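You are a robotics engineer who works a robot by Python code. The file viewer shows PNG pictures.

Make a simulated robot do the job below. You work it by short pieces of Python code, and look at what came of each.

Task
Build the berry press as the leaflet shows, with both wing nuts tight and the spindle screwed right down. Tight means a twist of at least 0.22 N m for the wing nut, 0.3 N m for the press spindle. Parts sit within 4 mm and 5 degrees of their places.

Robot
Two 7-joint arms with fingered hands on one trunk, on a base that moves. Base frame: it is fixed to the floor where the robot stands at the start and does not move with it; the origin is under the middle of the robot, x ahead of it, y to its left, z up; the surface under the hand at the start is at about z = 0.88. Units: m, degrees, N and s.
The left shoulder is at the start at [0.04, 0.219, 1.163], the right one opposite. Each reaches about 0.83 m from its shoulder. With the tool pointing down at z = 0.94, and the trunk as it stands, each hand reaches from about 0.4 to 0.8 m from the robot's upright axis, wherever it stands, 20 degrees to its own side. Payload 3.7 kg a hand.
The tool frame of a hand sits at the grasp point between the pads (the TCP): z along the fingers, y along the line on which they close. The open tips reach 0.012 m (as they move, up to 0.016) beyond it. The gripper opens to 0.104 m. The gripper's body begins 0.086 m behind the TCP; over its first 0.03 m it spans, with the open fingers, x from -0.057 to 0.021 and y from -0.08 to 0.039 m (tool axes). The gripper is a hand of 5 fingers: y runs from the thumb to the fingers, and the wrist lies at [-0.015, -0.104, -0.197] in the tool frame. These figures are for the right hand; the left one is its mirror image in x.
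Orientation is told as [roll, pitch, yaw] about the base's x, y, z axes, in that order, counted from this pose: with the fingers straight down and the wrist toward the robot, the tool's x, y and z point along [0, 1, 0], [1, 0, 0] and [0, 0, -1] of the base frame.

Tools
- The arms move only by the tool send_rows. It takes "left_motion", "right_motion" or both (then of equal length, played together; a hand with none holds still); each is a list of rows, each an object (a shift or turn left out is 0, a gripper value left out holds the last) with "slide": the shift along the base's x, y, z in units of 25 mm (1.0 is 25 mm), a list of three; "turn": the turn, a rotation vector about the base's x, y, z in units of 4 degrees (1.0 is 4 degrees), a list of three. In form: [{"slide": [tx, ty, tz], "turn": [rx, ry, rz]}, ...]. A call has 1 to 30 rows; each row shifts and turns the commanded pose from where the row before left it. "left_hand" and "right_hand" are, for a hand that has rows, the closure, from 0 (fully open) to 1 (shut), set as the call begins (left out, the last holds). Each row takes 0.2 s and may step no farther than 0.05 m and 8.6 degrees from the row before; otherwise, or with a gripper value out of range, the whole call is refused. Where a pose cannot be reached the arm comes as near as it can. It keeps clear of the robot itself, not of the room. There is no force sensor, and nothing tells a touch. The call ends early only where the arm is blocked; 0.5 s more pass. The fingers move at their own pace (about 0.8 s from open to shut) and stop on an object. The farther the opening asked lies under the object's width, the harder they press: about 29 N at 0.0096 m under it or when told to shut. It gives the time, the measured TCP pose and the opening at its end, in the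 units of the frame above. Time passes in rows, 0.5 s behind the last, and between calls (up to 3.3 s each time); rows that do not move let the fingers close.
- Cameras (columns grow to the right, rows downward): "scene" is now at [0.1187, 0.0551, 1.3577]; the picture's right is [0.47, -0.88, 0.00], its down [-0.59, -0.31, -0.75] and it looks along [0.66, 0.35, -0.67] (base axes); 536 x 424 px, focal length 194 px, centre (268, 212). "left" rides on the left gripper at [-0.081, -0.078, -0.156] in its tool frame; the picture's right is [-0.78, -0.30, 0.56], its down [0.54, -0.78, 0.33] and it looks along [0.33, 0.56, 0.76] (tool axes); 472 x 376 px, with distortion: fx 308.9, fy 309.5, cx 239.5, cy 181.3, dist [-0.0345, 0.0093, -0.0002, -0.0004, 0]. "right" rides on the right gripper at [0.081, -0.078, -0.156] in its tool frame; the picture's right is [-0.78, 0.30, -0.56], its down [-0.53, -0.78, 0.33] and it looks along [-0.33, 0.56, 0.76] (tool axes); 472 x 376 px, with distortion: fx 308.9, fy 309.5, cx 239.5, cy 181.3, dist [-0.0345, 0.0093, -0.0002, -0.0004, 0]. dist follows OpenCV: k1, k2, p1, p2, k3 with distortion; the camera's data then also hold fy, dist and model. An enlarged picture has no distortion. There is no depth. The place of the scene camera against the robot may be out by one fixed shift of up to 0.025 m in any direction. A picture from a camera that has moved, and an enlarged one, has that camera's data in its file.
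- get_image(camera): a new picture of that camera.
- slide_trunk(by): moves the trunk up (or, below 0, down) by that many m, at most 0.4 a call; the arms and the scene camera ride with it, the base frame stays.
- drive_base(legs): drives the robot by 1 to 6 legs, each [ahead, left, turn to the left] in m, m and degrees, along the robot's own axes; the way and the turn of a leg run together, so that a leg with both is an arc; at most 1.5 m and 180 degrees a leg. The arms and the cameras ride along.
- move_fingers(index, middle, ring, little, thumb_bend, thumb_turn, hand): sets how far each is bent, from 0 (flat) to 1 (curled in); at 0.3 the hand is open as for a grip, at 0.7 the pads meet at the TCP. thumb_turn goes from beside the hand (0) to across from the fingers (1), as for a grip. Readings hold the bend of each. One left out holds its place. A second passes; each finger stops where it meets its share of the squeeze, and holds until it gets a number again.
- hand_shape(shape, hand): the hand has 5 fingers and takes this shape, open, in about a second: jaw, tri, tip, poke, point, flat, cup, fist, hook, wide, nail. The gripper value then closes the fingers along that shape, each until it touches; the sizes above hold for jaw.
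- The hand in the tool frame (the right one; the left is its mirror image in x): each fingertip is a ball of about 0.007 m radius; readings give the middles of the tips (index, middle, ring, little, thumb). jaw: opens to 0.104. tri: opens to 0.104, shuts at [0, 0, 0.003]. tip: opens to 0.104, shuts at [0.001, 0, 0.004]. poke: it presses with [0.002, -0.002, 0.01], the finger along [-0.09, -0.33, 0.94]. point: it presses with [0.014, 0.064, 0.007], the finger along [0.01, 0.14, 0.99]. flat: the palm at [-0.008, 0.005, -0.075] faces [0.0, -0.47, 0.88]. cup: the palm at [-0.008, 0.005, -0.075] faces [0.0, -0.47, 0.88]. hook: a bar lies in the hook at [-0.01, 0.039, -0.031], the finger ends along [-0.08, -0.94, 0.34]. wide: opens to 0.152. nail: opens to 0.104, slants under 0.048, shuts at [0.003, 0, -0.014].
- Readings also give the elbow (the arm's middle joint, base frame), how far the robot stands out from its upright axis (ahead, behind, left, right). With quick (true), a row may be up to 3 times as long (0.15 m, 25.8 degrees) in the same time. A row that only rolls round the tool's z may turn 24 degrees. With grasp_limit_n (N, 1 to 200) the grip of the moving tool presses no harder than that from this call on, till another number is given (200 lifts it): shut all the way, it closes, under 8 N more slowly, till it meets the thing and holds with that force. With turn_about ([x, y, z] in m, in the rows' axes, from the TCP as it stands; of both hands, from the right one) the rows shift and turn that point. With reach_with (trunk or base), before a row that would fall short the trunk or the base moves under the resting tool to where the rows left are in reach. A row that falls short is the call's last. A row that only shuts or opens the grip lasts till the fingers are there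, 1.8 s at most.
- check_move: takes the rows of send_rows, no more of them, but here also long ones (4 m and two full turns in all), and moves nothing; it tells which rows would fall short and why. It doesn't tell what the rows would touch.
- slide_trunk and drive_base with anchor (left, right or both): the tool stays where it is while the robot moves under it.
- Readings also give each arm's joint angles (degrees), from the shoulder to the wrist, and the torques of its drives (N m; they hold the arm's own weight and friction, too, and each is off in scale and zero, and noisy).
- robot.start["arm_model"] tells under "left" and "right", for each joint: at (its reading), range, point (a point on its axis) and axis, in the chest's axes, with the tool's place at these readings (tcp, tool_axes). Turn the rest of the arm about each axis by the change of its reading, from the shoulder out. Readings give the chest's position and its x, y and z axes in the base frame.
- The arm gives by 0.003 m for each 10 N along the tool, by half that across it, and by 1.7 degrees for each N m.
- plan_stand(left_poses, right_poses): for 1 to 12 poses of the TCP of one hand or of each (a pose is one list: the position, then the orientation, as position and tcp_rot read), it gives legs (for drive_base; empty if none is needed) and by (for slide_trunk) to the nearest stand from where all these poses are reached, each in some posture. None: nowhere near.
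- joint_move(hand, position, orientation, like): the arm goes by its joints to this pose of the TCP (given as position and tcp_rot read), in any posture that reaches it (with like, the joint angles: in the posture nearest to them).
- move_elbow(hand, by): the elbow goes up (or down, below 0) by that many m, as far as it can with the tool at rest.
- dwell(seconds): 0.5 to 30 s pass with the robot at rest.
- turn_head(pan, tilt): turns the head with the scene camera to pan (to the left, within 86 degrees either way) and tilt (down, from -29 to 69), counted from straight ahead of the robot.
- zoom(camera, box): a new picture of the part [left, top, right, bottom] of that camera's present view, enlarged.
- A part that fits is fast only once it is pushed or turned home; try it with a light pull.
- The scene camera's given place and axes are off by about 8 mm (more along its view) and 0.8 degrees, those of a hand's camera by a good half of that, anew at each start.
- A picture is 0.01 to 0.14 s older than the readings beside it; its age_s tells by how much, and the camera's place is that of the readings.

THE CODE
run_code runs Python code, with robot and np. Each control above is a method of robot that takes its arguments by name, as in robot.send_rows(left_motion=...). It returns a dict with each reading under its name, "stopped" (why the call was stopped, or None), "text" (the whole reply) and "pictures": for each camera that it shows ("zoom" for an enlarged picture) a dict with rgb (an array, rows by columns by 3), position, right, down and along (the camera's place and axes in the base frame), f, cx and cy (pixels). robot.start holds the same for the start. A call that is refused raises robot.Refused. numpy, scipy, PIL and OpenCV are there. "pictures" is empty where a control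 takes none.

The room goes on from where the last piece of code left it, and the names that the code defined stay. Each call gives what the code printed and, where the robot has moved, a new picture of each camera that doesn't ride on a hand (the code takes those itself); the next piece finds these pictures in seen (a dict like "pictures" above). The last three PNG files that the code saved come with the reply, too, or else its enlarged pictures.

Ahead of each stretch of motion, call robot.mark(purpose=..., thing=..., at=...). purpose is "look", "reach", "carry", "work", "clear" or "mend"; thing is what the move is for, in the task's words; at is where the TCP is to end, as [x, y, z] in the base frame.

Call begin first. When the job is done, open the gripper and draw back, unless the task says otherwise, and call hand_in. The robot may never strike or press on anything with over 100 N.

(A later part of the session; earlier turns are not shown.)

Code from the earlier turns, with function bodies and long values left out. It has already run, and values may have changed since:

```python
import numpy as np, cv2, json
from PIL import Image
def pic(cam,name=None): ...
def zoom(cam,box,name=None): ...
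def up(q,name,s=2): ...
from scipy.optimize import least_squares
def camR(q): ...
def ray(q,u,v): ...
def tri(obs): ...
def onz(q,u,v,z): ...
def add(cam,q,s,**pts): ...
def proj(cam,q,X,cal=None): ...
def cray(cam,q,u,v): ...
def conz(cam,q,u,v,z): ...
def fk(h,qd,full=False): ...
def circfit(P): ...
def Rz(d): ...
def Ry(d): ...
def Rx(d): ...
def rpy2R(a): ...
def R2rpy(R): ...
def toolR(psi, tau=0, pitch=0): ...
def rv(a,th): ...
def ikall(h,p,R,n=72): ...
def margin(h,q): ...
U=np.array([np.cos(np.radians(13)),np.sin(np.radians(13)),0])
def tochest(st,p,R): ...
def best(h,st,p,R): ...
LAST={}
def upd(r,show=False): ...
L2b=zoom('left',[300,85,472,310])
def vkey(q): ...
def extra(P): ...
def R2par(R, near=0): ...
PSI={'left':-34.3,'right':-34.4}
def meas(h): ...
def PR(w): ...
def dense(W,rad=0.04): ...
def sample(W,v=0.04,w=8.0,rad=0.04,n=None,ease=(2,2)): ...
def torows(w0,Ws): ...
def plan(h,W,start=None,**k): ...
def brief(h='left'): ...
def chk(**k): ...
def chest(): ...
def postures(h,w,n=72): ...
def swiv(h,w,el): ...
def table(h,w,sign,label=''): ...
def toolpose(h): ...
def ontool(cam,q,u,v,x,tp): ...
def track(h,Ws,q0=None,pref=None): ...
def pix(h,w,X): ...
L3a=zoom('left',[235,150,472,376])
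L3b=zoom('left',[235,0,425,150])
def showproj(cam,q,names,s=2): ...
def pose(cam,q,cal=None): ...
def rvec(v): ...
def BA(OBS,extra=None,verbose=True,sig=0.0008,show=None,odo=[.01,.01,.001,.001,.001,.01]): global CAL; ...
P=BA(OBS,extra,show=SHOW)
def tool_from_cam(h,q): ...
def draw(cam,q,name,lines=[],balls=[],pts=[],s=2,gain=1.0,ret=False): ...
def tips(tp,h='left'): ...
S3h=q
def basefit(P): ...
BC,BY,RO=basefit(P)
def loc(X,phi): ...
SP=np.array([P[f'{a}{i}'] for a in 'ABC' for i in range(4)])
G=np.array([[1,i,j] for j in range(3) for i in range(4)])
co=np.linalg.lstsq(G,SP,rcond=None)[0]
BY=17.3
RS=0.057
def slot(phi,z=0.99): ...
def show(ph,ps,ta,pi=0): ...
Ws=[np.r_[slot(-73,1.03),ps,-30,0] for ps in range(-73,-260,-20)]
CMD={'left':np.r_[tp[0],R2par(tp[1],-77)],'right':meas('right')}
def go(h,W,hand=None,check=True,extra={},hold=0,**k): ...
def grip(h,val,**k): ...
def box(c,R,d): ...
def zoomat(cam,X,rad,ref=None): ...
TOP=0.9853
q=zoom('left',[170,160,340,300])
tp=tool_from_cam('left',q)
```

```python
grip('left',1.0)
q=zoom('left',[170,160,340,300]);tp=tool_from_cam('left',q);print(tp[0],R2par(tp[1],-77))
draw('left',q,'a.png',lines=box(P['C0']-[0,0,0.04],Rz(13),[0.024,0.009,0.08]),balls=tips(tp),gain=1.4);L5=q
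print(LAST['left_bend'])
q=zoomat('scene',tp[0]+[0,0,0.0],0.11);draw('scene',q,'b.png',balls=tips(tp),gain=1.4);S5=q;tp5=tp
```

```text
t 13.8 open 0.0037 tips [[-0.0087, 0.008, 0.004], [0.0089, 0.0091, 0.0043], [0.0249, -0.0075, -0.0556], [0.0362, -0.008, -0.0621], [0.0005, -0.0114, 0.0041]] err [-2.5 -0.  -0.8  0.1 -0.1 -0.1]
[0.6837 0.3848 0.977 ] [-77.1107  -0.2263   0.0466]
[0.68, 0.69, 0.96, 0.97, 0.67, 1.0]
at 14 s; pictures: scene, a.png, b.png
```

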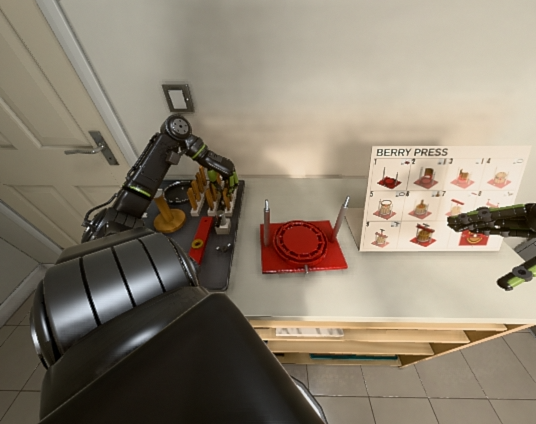

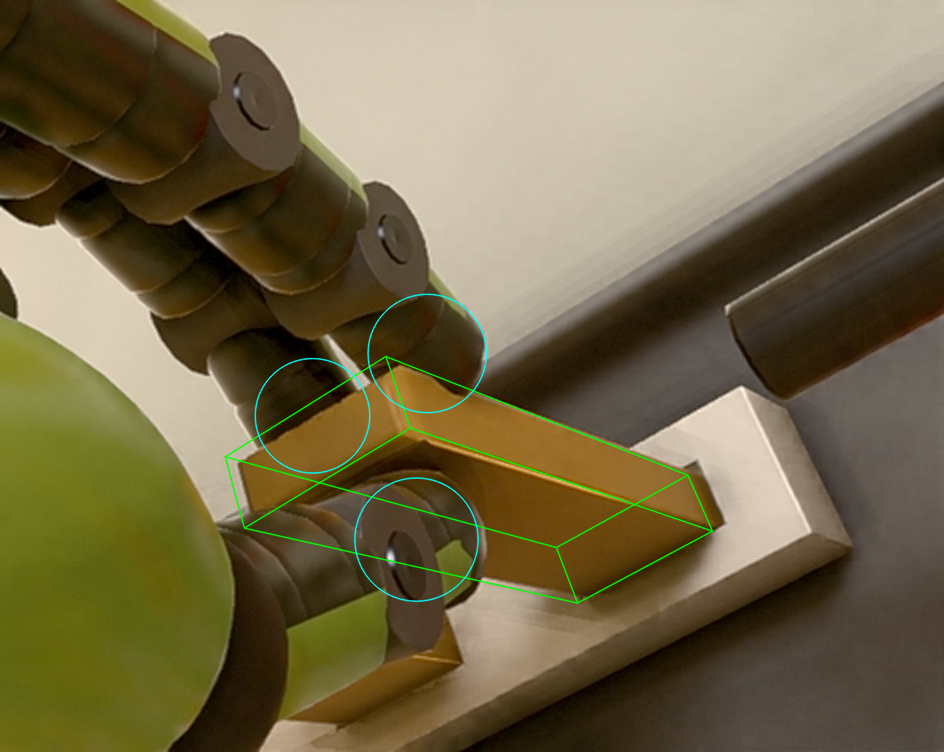

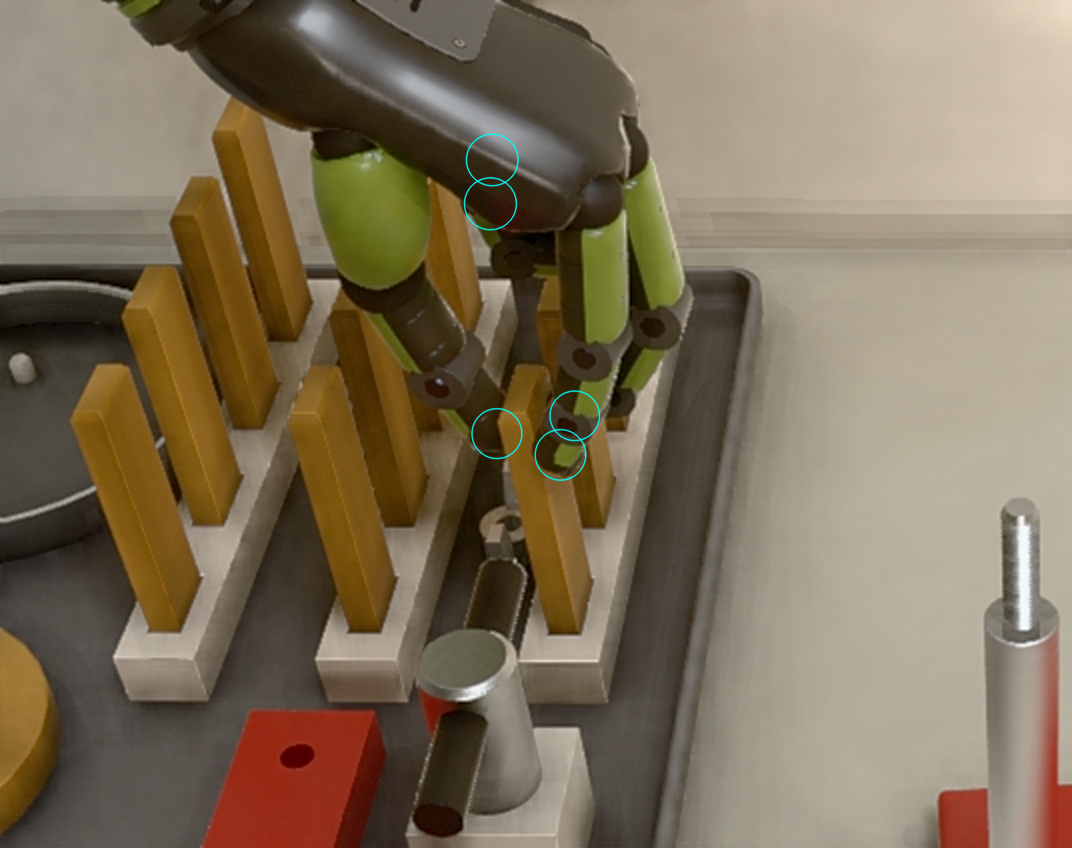

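```python
for n,uv,x in [('midPIPo',(692,305),.0093),('midPIP',(657,327),.001),('midDIP',(620,402),.002),('idxPIP',(585,358),-.017),('idxPIPo',(630,335),-.008),('idxDIP',(572,424),-.016),('idxMCP',(600,200),-.011),('midMCP',(632,148),.009),('th',(312,165),0),('thi',(432,200),0),('th2',(340,285),0),('thMCP',(380,290),0),('thIP',(438,388),-.009),('ringDIP',(512,260),.018),('heel',(250,105),0),('heel2',(190,55),0.005)]:
    print(n,ontool('scene',S5,uv[0]/2,uv[1]/2,x,tp5))
def handcaps(op=0.0):
    # capsules (a,b,r) in the left tool frame, tri shape; op = extra half opening
    o=op
    return [((-.011,.025,-.078),(-.009,.027+.55*o,-.033),.009),((-.009,.027+.55*o,-.033),(-.008,.019+.8*o,-.010),.0085),((-.008,.019+.8*o,-.010),(-.008,.010+o,.004),.0075),
     ((.010,.030,-.082),(.009,.038+.55*o,-.032),.009),((.009,.038+.55*o,-.032),(.009,.024+.8*o,-.006),.0085),((.009,.024+.8*o,-.006),(.009,.010+o,.004),.0075),
     ((.029,.027,-.085),(.027,.022,-.037),.009),((.027,.022,-.037),(.026,-.003,-.037),.009),((.047,.02,-.088),(.042,.017,-.046),.009),((.042,.017,-.046),(.039,-.004,-.045),.009),
     ((0,-.029,-.088),(0,-.032-.2*o,-.062),.018),((0,-.034-.3*o,-.047),(0,-.024-.75*o,-.014),.011),((0,-.024-.75*o,-.014),(0,-.012-o,.004),.008),
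     ((-.005,.018,-.095),(.04,.012,-.10),.02),((-.003,-.02,-.112),(.038,-.02,-.115),.022),((0,-.045,-.125),(.03,-.045,-.125),.028),
     ((.015,-.06,-.14),(.015,-.075,-.16),.04),((.015,-.104,-.197),(.015,-.104,-.197),.058),((-.02,-.08,-.17),(-.085,-.085,-.168),.012),((-.086,-.086,-.168),(-.086,-.086,-.168),.032)]
def sd_obs(X,ob):
    if ob[0]=='cyl':
        _,c,r,z0,z1=ob[:5];a=np.linalg.norm(X[:,:2]-c[:2],axis=1)-r;b=np.maximum(z0-X[:,2],X[:,2]-z1)
        return np.minimum(np.maximum(a,b),0)+np.hypot(np.maximum(a,0),np.maximum(b,0))
    _,c,R,d=ob[:4];q=np.abs((X-c)@R)-np.array(d)/2
    return np.linalg.norm(np.maximum(q,0),axis=1)+np.minimum(q.max(1),0)
ZT=0.885
OB={'postL':('cyl',P['shL'],.0075,ZT,1.047),'postR':('cyl',P['shR'],.0075,ZT,1.047),'rodL':('cyl',P['shL'],.0035,ZT,1.077),'rodR':('cyl',P['shR'],.0035,ZT,1.077),
    'dish':('cyl',BC,.082,ZT,0.9184),'spindle':('cyl',P['sp'],.04,ZT,P['sp'][2]),'plunger':('cyl',np.array([0.596,0.566]),.013,ZT,1.012),
    'table':('box',0.68*U+[0,0,ZT-0.02],Rz(13),[0.58,1.3,0.046]),'wall':('box',1.07*U+[0,0,1],Rz(13),[0.2,3,2]),'leaflet':('box',np.array([0.73,-0.25,0.99]),Rz(13),[0.13,0.42,0.23])}
for a in 'ABC':
    for i in range(4): OB[f'{a}{i}']=('box',P[f'{a}{i}']-[0,0,.048],Rz(13),[.024,.009,.096])
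    OB['rack'+a]=('box',np.r_[(P[a+'1']+P[a+'2'])[:2]/2,0.895],Rz(13),[.197,.023,.02])
def cappts(caps):
    X=[];r=[];ii=[]
    for k,(a,b,rr) in enumerate(caps):
        a=np.array(a,float);b=np.array(b,float);n=int(np.linalg.norm(a-b)/0.004)+2
        X.append(np.linspace(a,b,n));r+=[rr]*n;ii+=[k]*n
    return np.vstack(X),np.array(r),np.array(ii)
def clear(Ws,caps,skip=(),thr=0.012,sub=3,w0=None,label=''):
    X,r,ii=cappts(caps);Ws=np.array(Ws).reshape(-1,6)
    if w0 is not None: Ws=np.vstack([w0,Ws])
    if len(Ws)>1: Ws=np.array([np.interp(np.linspace(0,len(Ws)-1,(len(Ws)-1)*sub+1),np.arange(len(Ws)),Ws[:,j]) for j in range(6)]).T
    best={}
    for k,w in enumerate(Ws):
        p,R=PR(w);Y=p+X@R.T
        for n,ob in OB.items():
            if n in skip: continue
            d=sd_obs(Y,ob)-r;j=np.argmin(d)
            if d[j]<best.get(n,(9,))[0]: best[n]=(d[j],k/sub,ii[j])
    out={n:(round(v[0]*1000,1),round(v[1],1),int(v[2])) for n,v in best.items() if v[0]<thr}
    print(label,'near (mm,row,part):',{n:tuple(float(x) for x in v) for n,v in out.items()});return out
def stavecaps(tau=0,L=0.088):
    Rm=Ry(tau);return [(Rm@[x,0,-0.005],Rm@[x,0,L-0.0045],0.0045) for x in (-.0075,0,.0075)]
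def armclear(Ws,sw=(35,50,70,90)):
    for s in sw:
        worst=(9,)
        for k,w in enumerate(Ws):
            q,el=postures('left',w,72)
            if len(q)==0: print('unreach',k);continue
            sv=swiv('left',w,el);j=np.argmin(np.abs(sv-s));p,R=PR(w);Wp=p+R@[.015,-.104,-.197]
            Y=np.linspace(el[j],Wp,15);rr=np.linspace(.06,.045,15)
            for n,ob in OB.items():
                d=(sd_obs(Y,ob)-rr).min()
                if d<worst[0]: worst=(round(d,3),n,k,round(sv[j]))
        print('swivel',s,worst)
print(swiv('left',meas('left'),np.array(LAST['left_elbow'])))
del OB['C0']
w0=CMD['left'].copy();s77=slot(77,1.024)
W=[w0+[0,0,0.048,0,0,0],np.r_[0.67,0.27,1.035,-90,0,0],np.r_[s77,-103+0.3,0,0]]
rows,Ws=plan('left',W,start=w0,rad=[0.015,0.05],ease=(4,2))
clear(Ws,handcaps(),w0=w0);clear(Ws[2:],stavecaps());armclear(Ws[::2]);print(len(rows),chk(left_motion=rows))
clear(np.r_[slot(77,0.988),-103,0,0],handcaps(0.005));armclear([np.r_[slot(77,0.988),-103,0,0]])
```

```text
midPIPo [ 0.0093  0.0465 -0.034 ]
midPIP [ 0.001   0.0379 -0.0327]
midDIP [ 0.002   0.0243 -0.0062]
idxPIP [-0.017   0.0218 -0.0359]
idxPIPo [-0.008   0.0325 -0.0367]
idxDIP [-0.016   0.0148 -0.0129]
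idxMCP [-0.011   0.031  -0.0808]
midMCP [ 0.009   0.0366 -0.0832]
th [ 0.     -0.0435 -0.0835]
thi [ 0.     -0.0149 -0.0732]
th2 [ 0.     -0.0444 -0.0466]
thMCP [ 0.     -0.0341 -0.045 ]
thIP [-0.009  -0.0216 -0.0194]
ringDIP [ 0.018  -0.0026 -0.0422]
heel [ 0.     -0.0551 -0.1008]
heel2 [ 0.005  -0.0686 -0.1117]
49.37080505900721
 near (mm,row,part): {}
 near (mm,row,part): {}
swivel 35 (np.float64(0.041), 'spindle', 4, 33)
swivel 50 (np.float64(0.08), 'plunger', 0, 48)
swivel 70 (np.float64(0.101), 'plunger', 0, 68)
swivel 90 (np.float64(0.126), 'plunger', 0, 88)
10 every row is in reach
left fingertips at the last pose, as now bent (base frame): [[0.596, 0.17, 1.018], [0.614, 0.165, 1.019], [0.632, 0.177, 1.079], [0.643, 0.175, 1.085], [0.609, 0.186, 1.02]]
 near (mm,row,part): {}
swivel 35 (np.float64(0.038), 'spindle', 0, 34)
swivel 50 (np.float64(0.067), 'spindle', 0, 49)
swivel 70 (np.float64(0.092), 'rodL', 0, 69)
swivel 90 (np.float64(0.099), 'rodL', 0, 89)
at 14 s; pictures: scene
```

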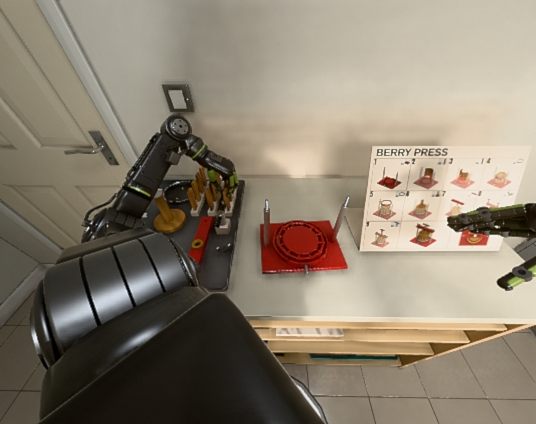

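```python
robot.mark(purpose='carry',thing='stave',at=[float(x) for x in slot(77,0.988)])
go('left',[w0+[0,0,0.046,0,0,0]],v=0.016,ease=(2,1))
q=zoom('left',[190,170,360,320]);tp=tool_from_cam('left',q);print(tp[0],R2par(tp[1],-77),LAST['left_fingertips'])
draw('left',q,'a.png',lines=box(tp[0]+tp[1]@[0,-0.0012,-0.0085+0.047],tp[1],[0.024,0.009,0.094]),balls=tips(tp),gain=1.4);L6=q
q=zoomat('right',tp[0]+[0,0,-0.04],0.08);draw('right',q,'b.png',lines=box(tp[0]+tp[1]@[0,-0.0012,-0.0085+0.047],tp[1],[0.024,0.009,0.094]),gain=1.4);R6=q
```

```text
left 5 rows t 15.3 at [  0.6845   0.3854   1.0213 -76.9002  -0.1     -0.1   ] err mm/deg [-1.4 -0.5 -1.   0.1 -0.1 -0.1] open 0.0002 
   q [-12.1, 64.5, 49.2, 86.7, 93.2, -102.2, -55.5] el [0.4133, 0.5096, 1.0836] tq [4.08, 14.94, 4.58, 2.25, 0.71, 0.45, 0.02]
[0.6856 0.3846 1.022 ] [-76.9381  -0.3058  -0.0462] [[-0.0083, -0.003, 0.0021], [0.0113, 0.0091, 0.004], [0.0248, -0.0049, -0.0651], [0.0368, -0.0065, -0.0698], [0.0007, -0.0013, 0.0015]]
at 15 s; pictures: scene, a.png, b.png
```

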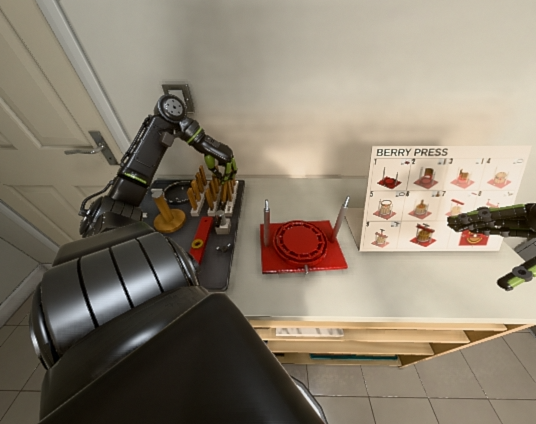

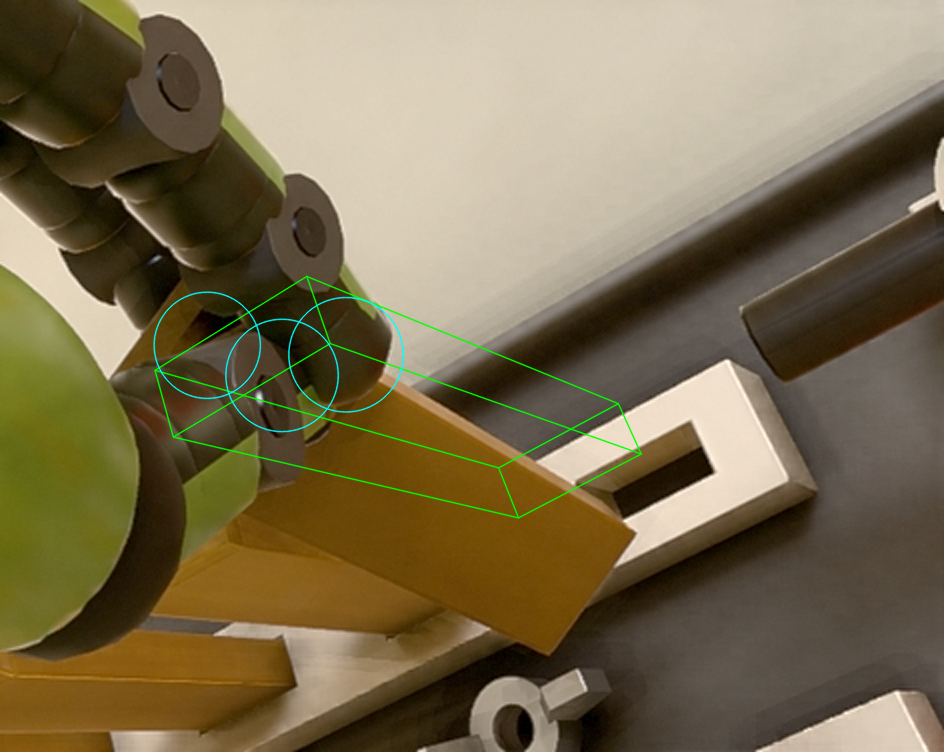

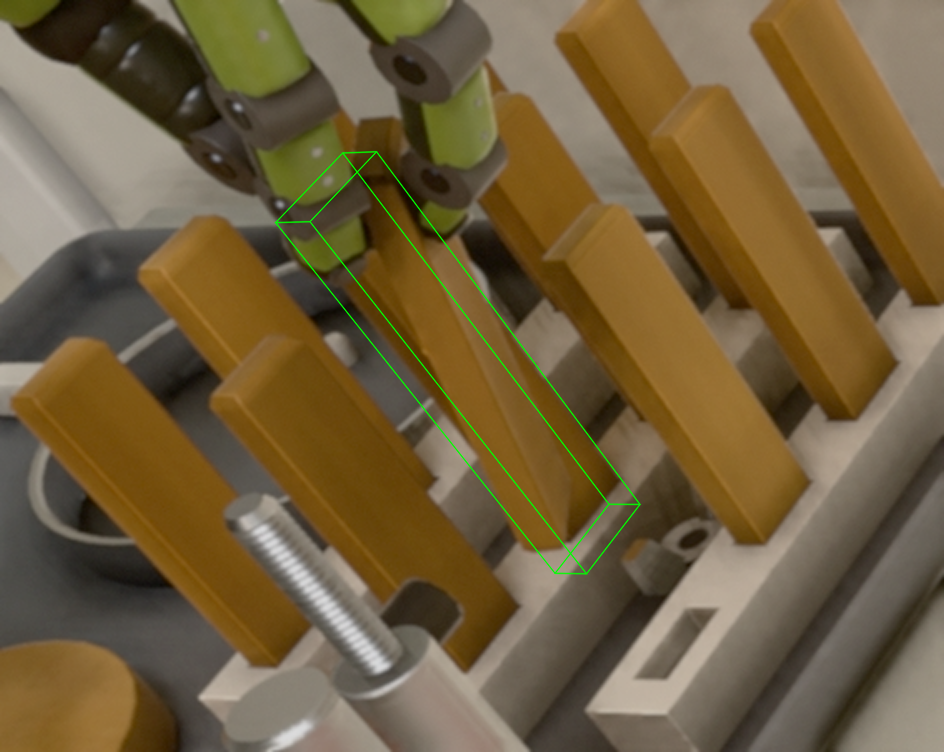

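```python
qL=zoom('left',[190,170,360,320]);draw('left',qL,'a.png',gain=1.6);tp=tool_from_cam('left',qL)
qS=zoomat('scene',tp[0]+[0,0,-0.035],0.075);draw('scene',qS,'b.png',gain=1.5,balls=tips(tp))
qR=zoomat('right',tp[0]+[0,0,-0.035],0.065);draw('right',qR,'c.png',gain=1.5,balls=tips(tp))
print(np.abs(qL['rgb'].astype(float)-L6['rgb']).mean(),LAST['left_bend'])
```

```text
9.075666396201466 [0.73, 0.68, 1.0, 1.0, 0.72, 1.0]
at 15 s; pictures: a.png, b.png, c.png
```

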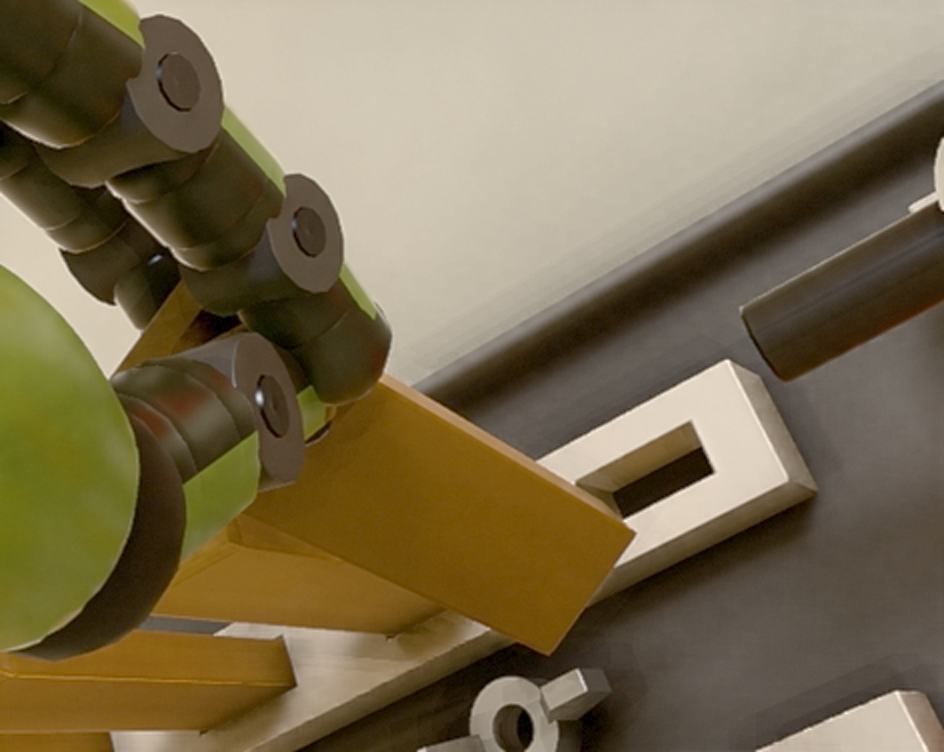

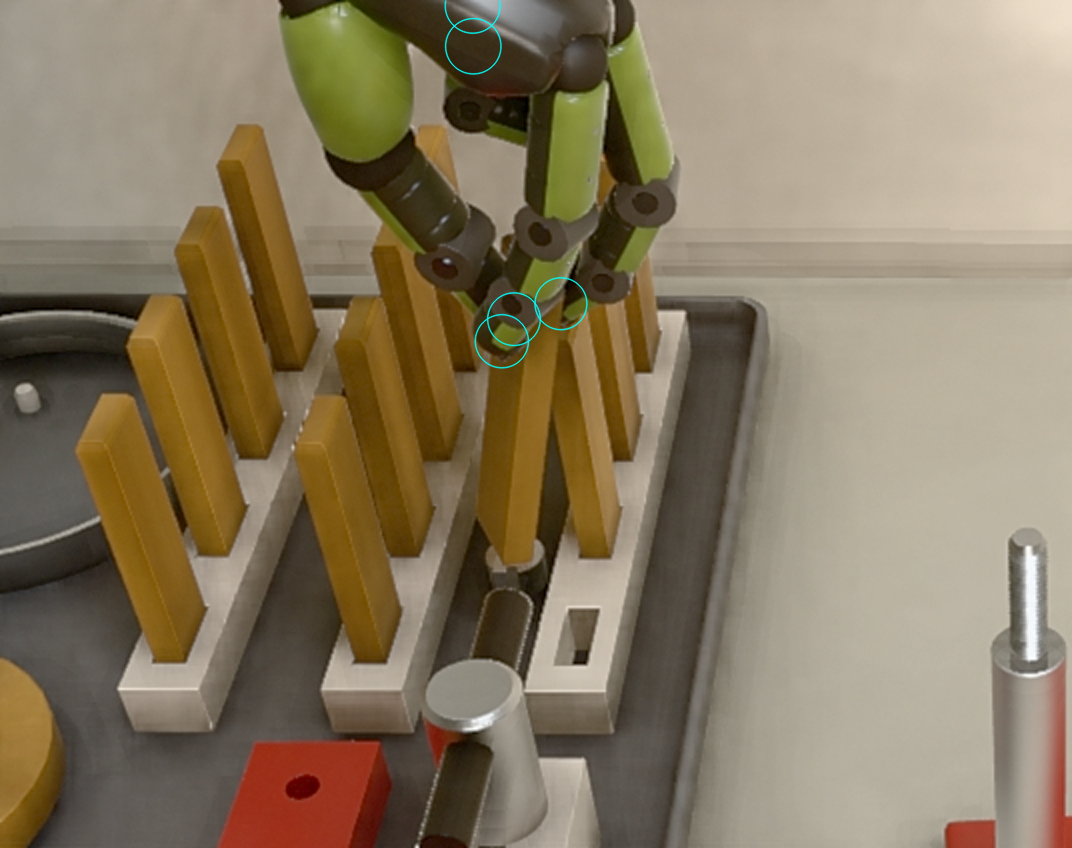

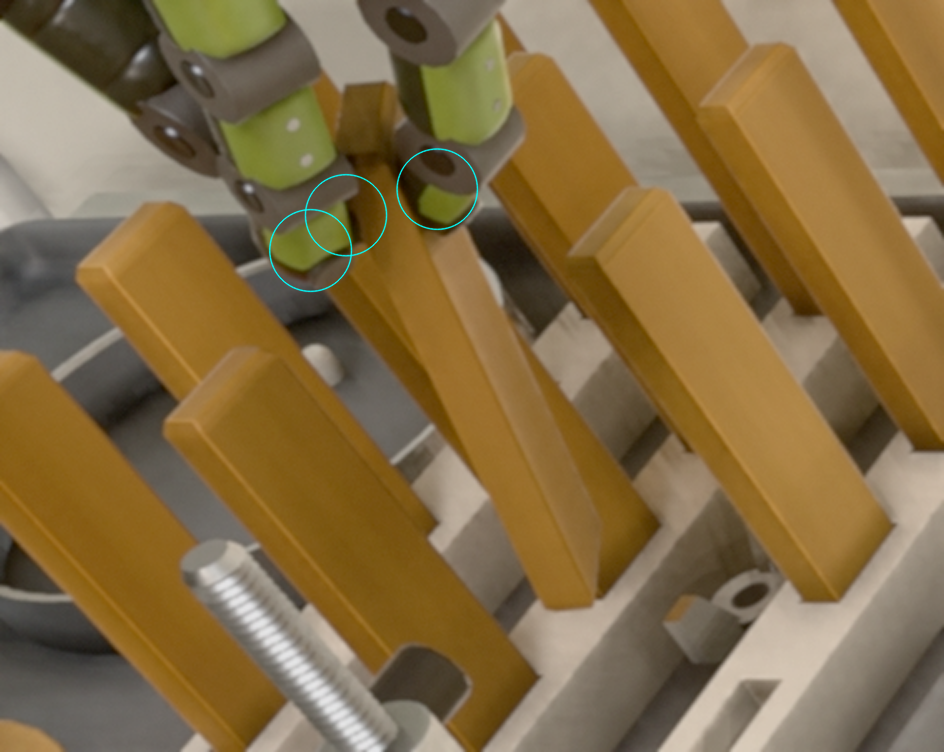

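```python
SW,ST=0.024,0.008
ob=[('left',qL,(-1,-1,1),(635,533)),('left',qL,(1,-1,1),(550,655)),
('scene',qS,(-1,-1,1),(504,563)),('scene',qS,(-1,1,1),(532,561)),('scene',qS,(1,-1,1),(477,517)),
('right',qR,(-1,-1,1),(547,608)),('right',qR,(-1,1,1),(594,605)),('right',qR,(1,1,1),(602,530)),('right',qR,(1,-1,-1),(345,85)),('right',qR,(1,1,-1),(391,84)),('right',qR,(-1,-1,-1),(338,155)),('right',qR,(-1,1,-1),(385,153))]
def f(x):
    R=tp[1]@rvec(x[3:6]);c=tp[0]+tp[1]@x[:3]
    return np.concatenate([proj(cam,q,c+R@(np.array(s)*x[6:9]/2))[0]-np.array(uv)/2 for cam,q,s,uv in ob]+[(x[6:8]-[.024,.008])/0.0003])
s=least_squares(f,np.r_[0,0,0.04,0,0,0.6,SW,ST,0.09],x_scale=0.01);x=s.x;print(x,np.degrees(x[3:6]),np.round(s.fun,1))
Rs=tp[1]@rvec(x[3:6]);cs=tp[0]+tp[1]@x[:3];print('bottom',cs+Rs[:,2]*x[8]/2,'top',cs-Rs[:,2]*x[8]/2)
for ft in np.array(LAST['left_fingertips'])[[0,1,4]]: print(Rs.T@(tp[0]+tp[1]@ft-cs))
for c,q,n in (('left',qL,'a.png'),('scene',qS,'b.png'),('right',qR,'c.png')): draw(c,q,n,lines=box(cs,Rs,x[6:9]),gain=1.5)
Rh=rvec(x[3:6])
for ps in (-77,-103,-133,-163,-43): print(ps,R2par(toolR(ps)@Rh.T,ps))
```

```text
[ 0.0104 -0.009   0.0382  0.2272 -0.0327 -0.5176  0.0237  0.0079  0.0948] [ 13.0201  -1.8736 -29.657 ] [-1.  -0.8  0.7  0.9  0.4  2.  -0.4  0.9  0.2  0.8  1.2  0.1 -0.2 -1.4 -1.5 -0.7  0.6  0.4  2.1 -1.7 -2.1  1.5 -0.4 -0.3 -1.1 -0.4]
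bottom [0.6878 0.4046 0.9377] top [0.6999 0.3872 1.03  ]
[-0.0183 -0.0121 -0.0348]
[-0.0073  0.0081 -0.0372]
[-0.0113 -0.0064 -0.0365]
-77 [-106.2539   -5.0622   11.9973]
-103 [-132.2539   -5.0622   11.9973]
-133 [-162.2539   -5.0622   11.9973]
-163 [-192.2539   -5.0622   11.9973]
-43 [-72.2539  -5.0622  11.9973]
at 15 s; pictures: a.png, b.png, c.png
```

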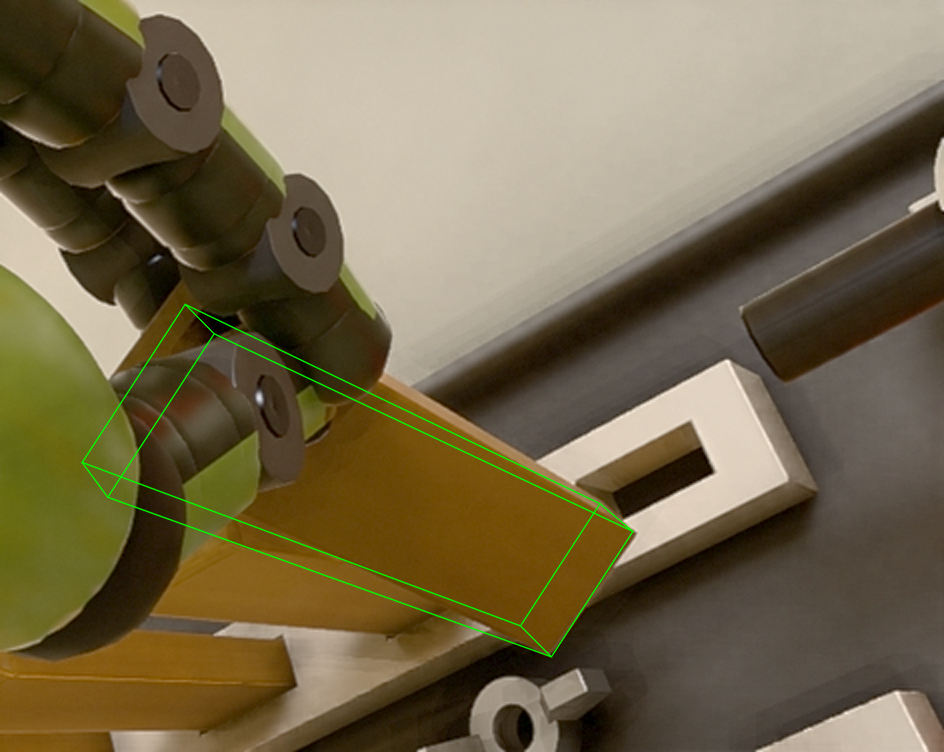

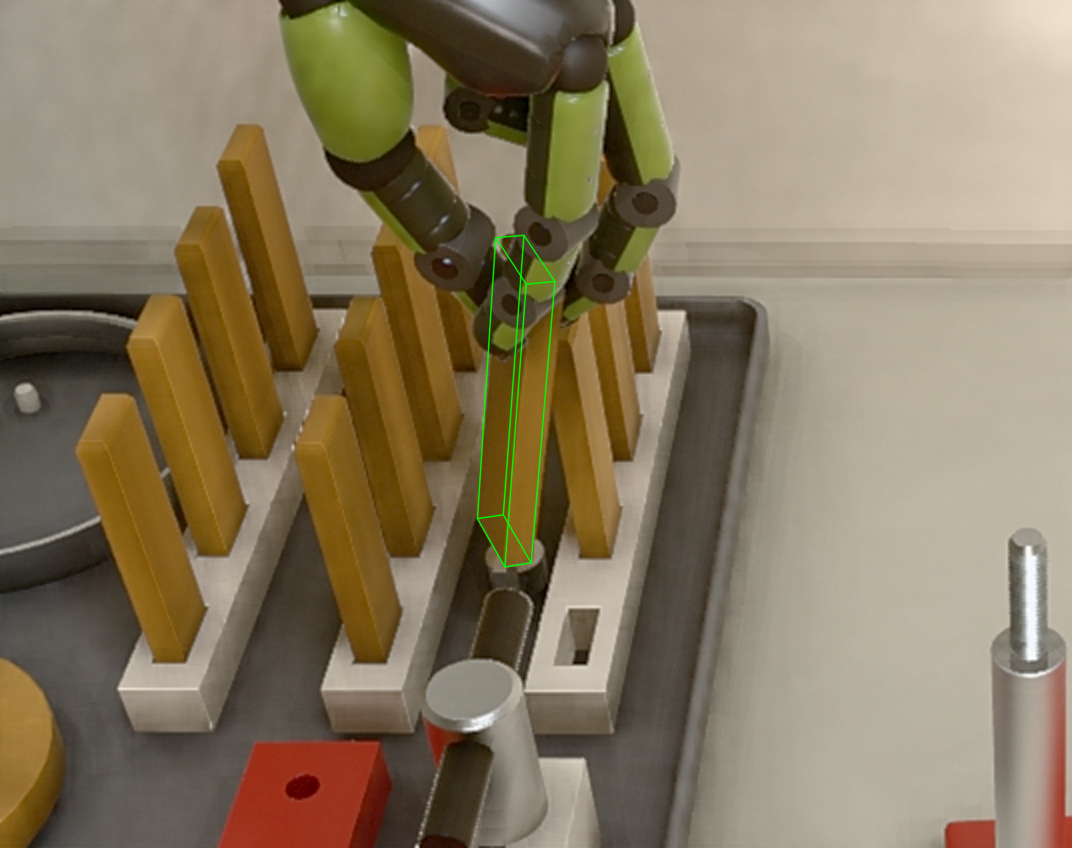

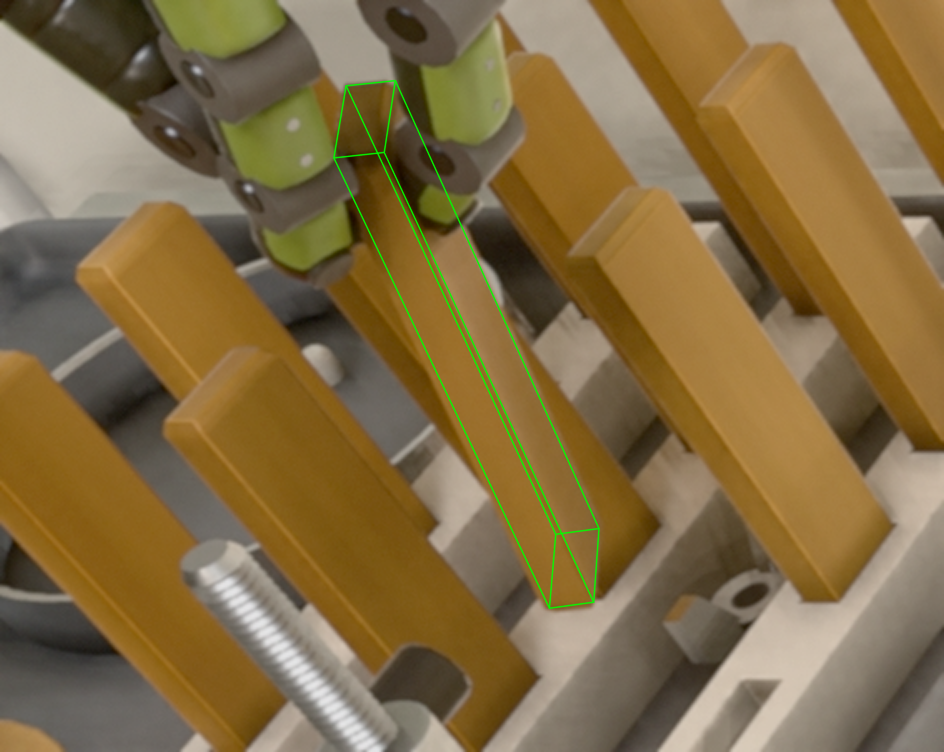

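```python
SD=np.array([0.024,0.008,0.095]);RIM=BC[2]
INH=(x[:3].copy(),Rh.copy())   # stave centre and axes in the tool frame
def tool_for(bottom,psi,inh):
    Rw=toolR(psi);Rt=Rw@inh[1].T;c=np.array(bottom)-Rw[:,2]*SD[2]/2
    return np.r_[c-Rt@inh[0],R2par(Rt,psi)]
def heldcaps(inh): return [(inh[0]+inh[1]@[x,0,-.0435],inh[0]+inh[1]@[x,0,.0435],.004) for x in (-.008,0,.008)]
for ph,ps in ((77,-103),(47,-133),(-43,-43),(-13,-13),(17,-163)):
    w=tool_for(slot(ph,0.90),ps+0.3,INH);print(ph,np.round(w,3));clear(w,handcaps(0.005),thr=0.03);table('left',w,-1)
```

```text
77 [   0.598    0.184    0.986 -131.954   -5.062   11.997]
 near (mm,row,part): {'postL': (15.8, 0.0, 0.0), 'rodL': (7.5, 0.0, 13.0)}
                 .   .   .   5  15  25  30   6   .   .   .   .   . |   .   .   .   .   .   .   .  17   5   .   .   5   .
47 [   0.63     0.174    0.986 -161.954   -5.062   11.997]
 near (mm,row,part): {}
                 .   .   .   .   .   3  10  16   8   .   .   .   . |   .   .   .   .   .   .   .   .   1   .   .   .   .
-43 [  0.626   0.076   0.986 -71.954  -5.062  11.997]
 near (mm,row,part): {'postR': (9.5, 0.0, 3.0), 'rodL': (23.2, 0.0, 17.0), 'rodR': (13.5, 0.0, 3.0)}
                 6  16  21  21  21  21  21   1   .   .   .   .   . |   .   .   .   .   .   .   .  21  21  21   .   .   .
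-13 [  0.644   0.096   0.986 -41.954  -5.062  11.997]
 near (mm,row,part): {'rodL': (24.3, 0.0, 16.0)}
                11  12  12  12  12  12  12   7   .   .   .   .   . |   .   .   .   .   .   .   .  12  12  12   6   .   .
17 [   0.653    0.15     0.986 -191.954   -5.062   11.997]
 near (mm,row,part): {}
                 .   .   .   .   .   .   .   .   3   2   .   .   . |   .   .   .   .   .   .   .   .   .   .   .   .   .
at 15 s; pictures: none, as the robot has not moved
```

```python
w1=tool_for(slot(-43,RIM+0.011),-43+0.3,INH);w0=CMD['left'].copy()
W=[np.r_[0.675,0.22,1.03,-74,-3,8],w1]
rows,Ws=plan('left',W,start=w0,rad=0.08,v=0.033,ease=(3,3))
clear(Ws,handcaps(),w0=w0,thr=0.03);clear(Ws,heldcaps(INH),w0=w0,thr=0.02);armclear(Ws[::3],(40,55))
robot.mark(purpose='carry',thing='stave',at=[float(x) for x in w1[:2]]+[0.986])
go('left',W,rad=0.08,v=0.033,ease=(3,3));print(LAST['left_fingertips'])
def stavepose(tp,inh): return tp[0]+tp[1]@inh[0],tp[1]@inh[1]
def slotrect(phi,z=None,w=0.025,t=0.009):
    R=Rz(phi+BY-17);c=slot(phi,RIM if z is None else z);return np.array([c+R@[a*t/2,b*w/2,0] for a,b in((-1,-1),(-1,1),(1,1),(1,-1),(-1,-1))])
def look3(X,rad=0.06,radL=0.05):
    return {c:zoomat(c,X,radL if c=='left' else rad) for c in ('left','scene','right')}
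Q=look3(slot(-43,0.945));tp=tool_from_cam('left',Q['left']);cs,Rs=stavepose(tp,INH)
for c,n in zip(Q,'abc'): draw(c,Q[c],n+'.png',lines=box(cs,Rs,SD)+[(slotrect(p),(0,255,255)) for p in (-43,-13,-103,17,167)],gain=1.6)
```

```text
near (mm,row,part): {'postR': (12.7, 13.0, 3.0), 'rodR': (15.2, 13.0, 3.0)}
 near (mm,row,part): {'dish': (11.0, 13.0, 0.0), 'C1': (15.9, 0.3, 2.0)}
swivel 40 (np.float64(0.024), 'rodL', 4, 38)
swivel 55 (np.float64(0.041), 'rodL', 4, 53)
left 13 rows t 19.1 at [  0.6219   0.078    1.0141 -72.0223  -5.1896  11.7488] err mm/deg [-3.7  2.1 -1.  -0.1 -0.1 -0.2] open 0.0002 
   q [16.7, 61.2, -3.8, 124.5, 71.4, -68.0, -4.3] el [0.4675, 0.4548, 1.0604] tq [7.33, 9.48, 5.37, 2.0, 0.06, 0.98, 0.02]
[[-0.0069, -0.0046, 0.0006], [0.0105, 0.0106, 0.0049], [0.0259, -0.004, -0.0654], [0.0369, -0.0052, -0.0699], [0.0019, -0.0001, 0.0005]]
at 19 s; pictures: scene, a.png, b.png, c.png
```

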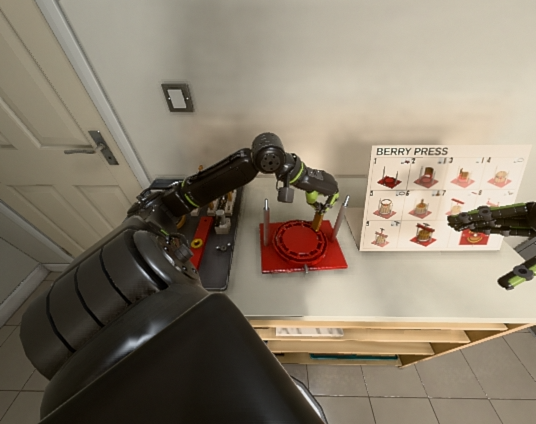

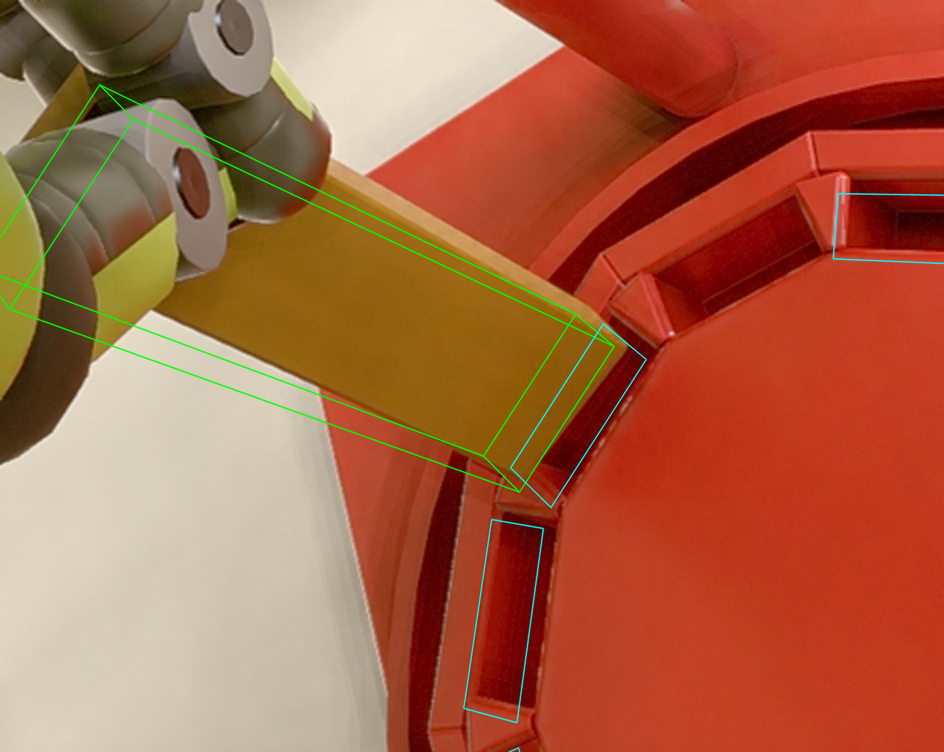

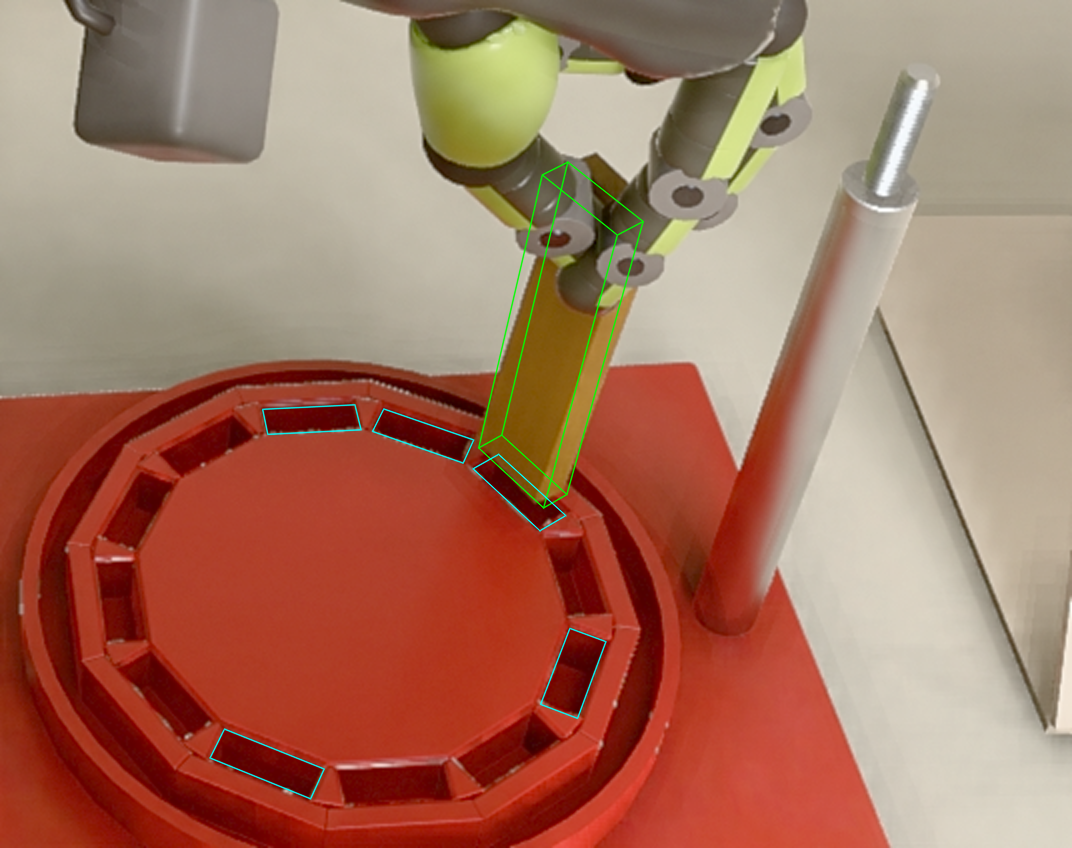

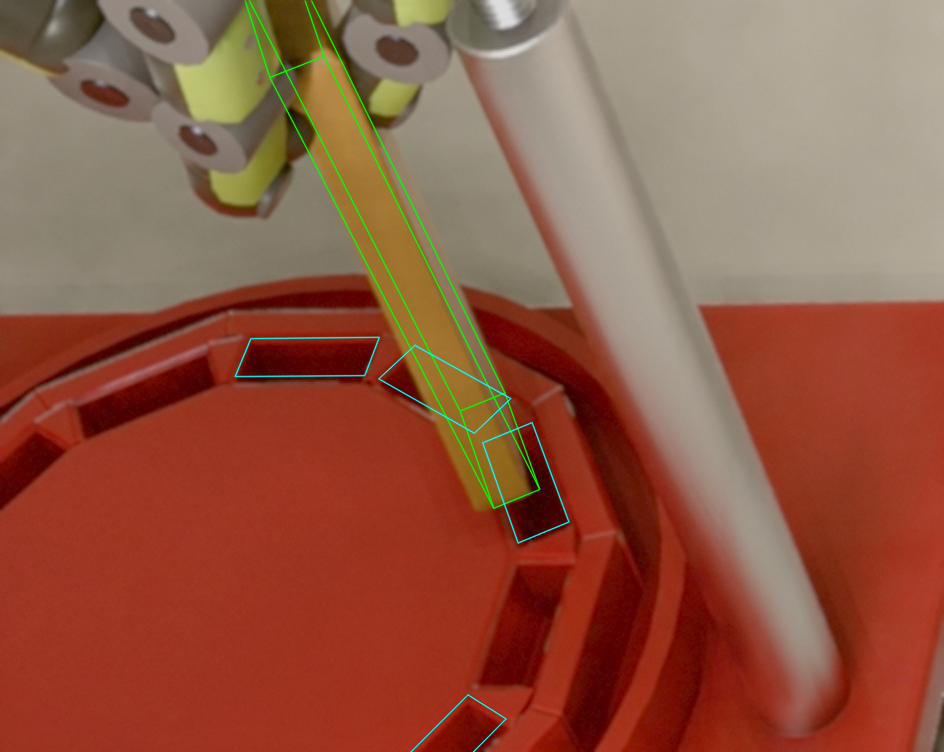

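```python
from scipy.ndimage import map_coordinates,gaussian_filter
def samp(img,uv):
    if img.ndim==2: return map_coordinates(img,[uv[:,1]-0.5,uv[:,0]-0.5],order=1,cval=np.nan)
    return np.stack([samp(img[...,k],uv) for k in range(img.shape[2])],-1)
def ortho(cam,q,c,half=0.09,res=0.0003,yaw=None):
    n=int(2*half/res);g=(np.arange(n)+.5)*res-half;A,B=np.meshgrid(-g,-g,indexing='ij')
    X=np.array(c)+np.c_[A.ravel(),B.ravel(),np.zeros(n*n)]@Rz(BY if yaw is None else yaw).T
    return np.nan_to_num(samp(q['rgb'].astype(float),proj(cam,q,X))).reshape(n,n,3)
QB={'left':zoomat('left',BC,0.085),'scene':zoomat('scene',BC,0.085),'right':zoomat('right',BC,0.085)}
ims=[ortho(c,QB[c],BC,0.088,0.00032) for c in QB]
Image.fromarray(np.clip(np.hstack([i[...,0]*255/np.percentile(i[...,0],85)*0.8 for i in ims]),0,255).astype(np.uint8)).save('a.png')
Image.fromarray(np.clip(ortho('left',Q['left'],slot(-43,RIM),0.04,0.0001,BY-60)*1.5,0,255).astype(np.uint8)).save('b.png')
```

```text
at 19 s; pictures: a.png, b.png
```

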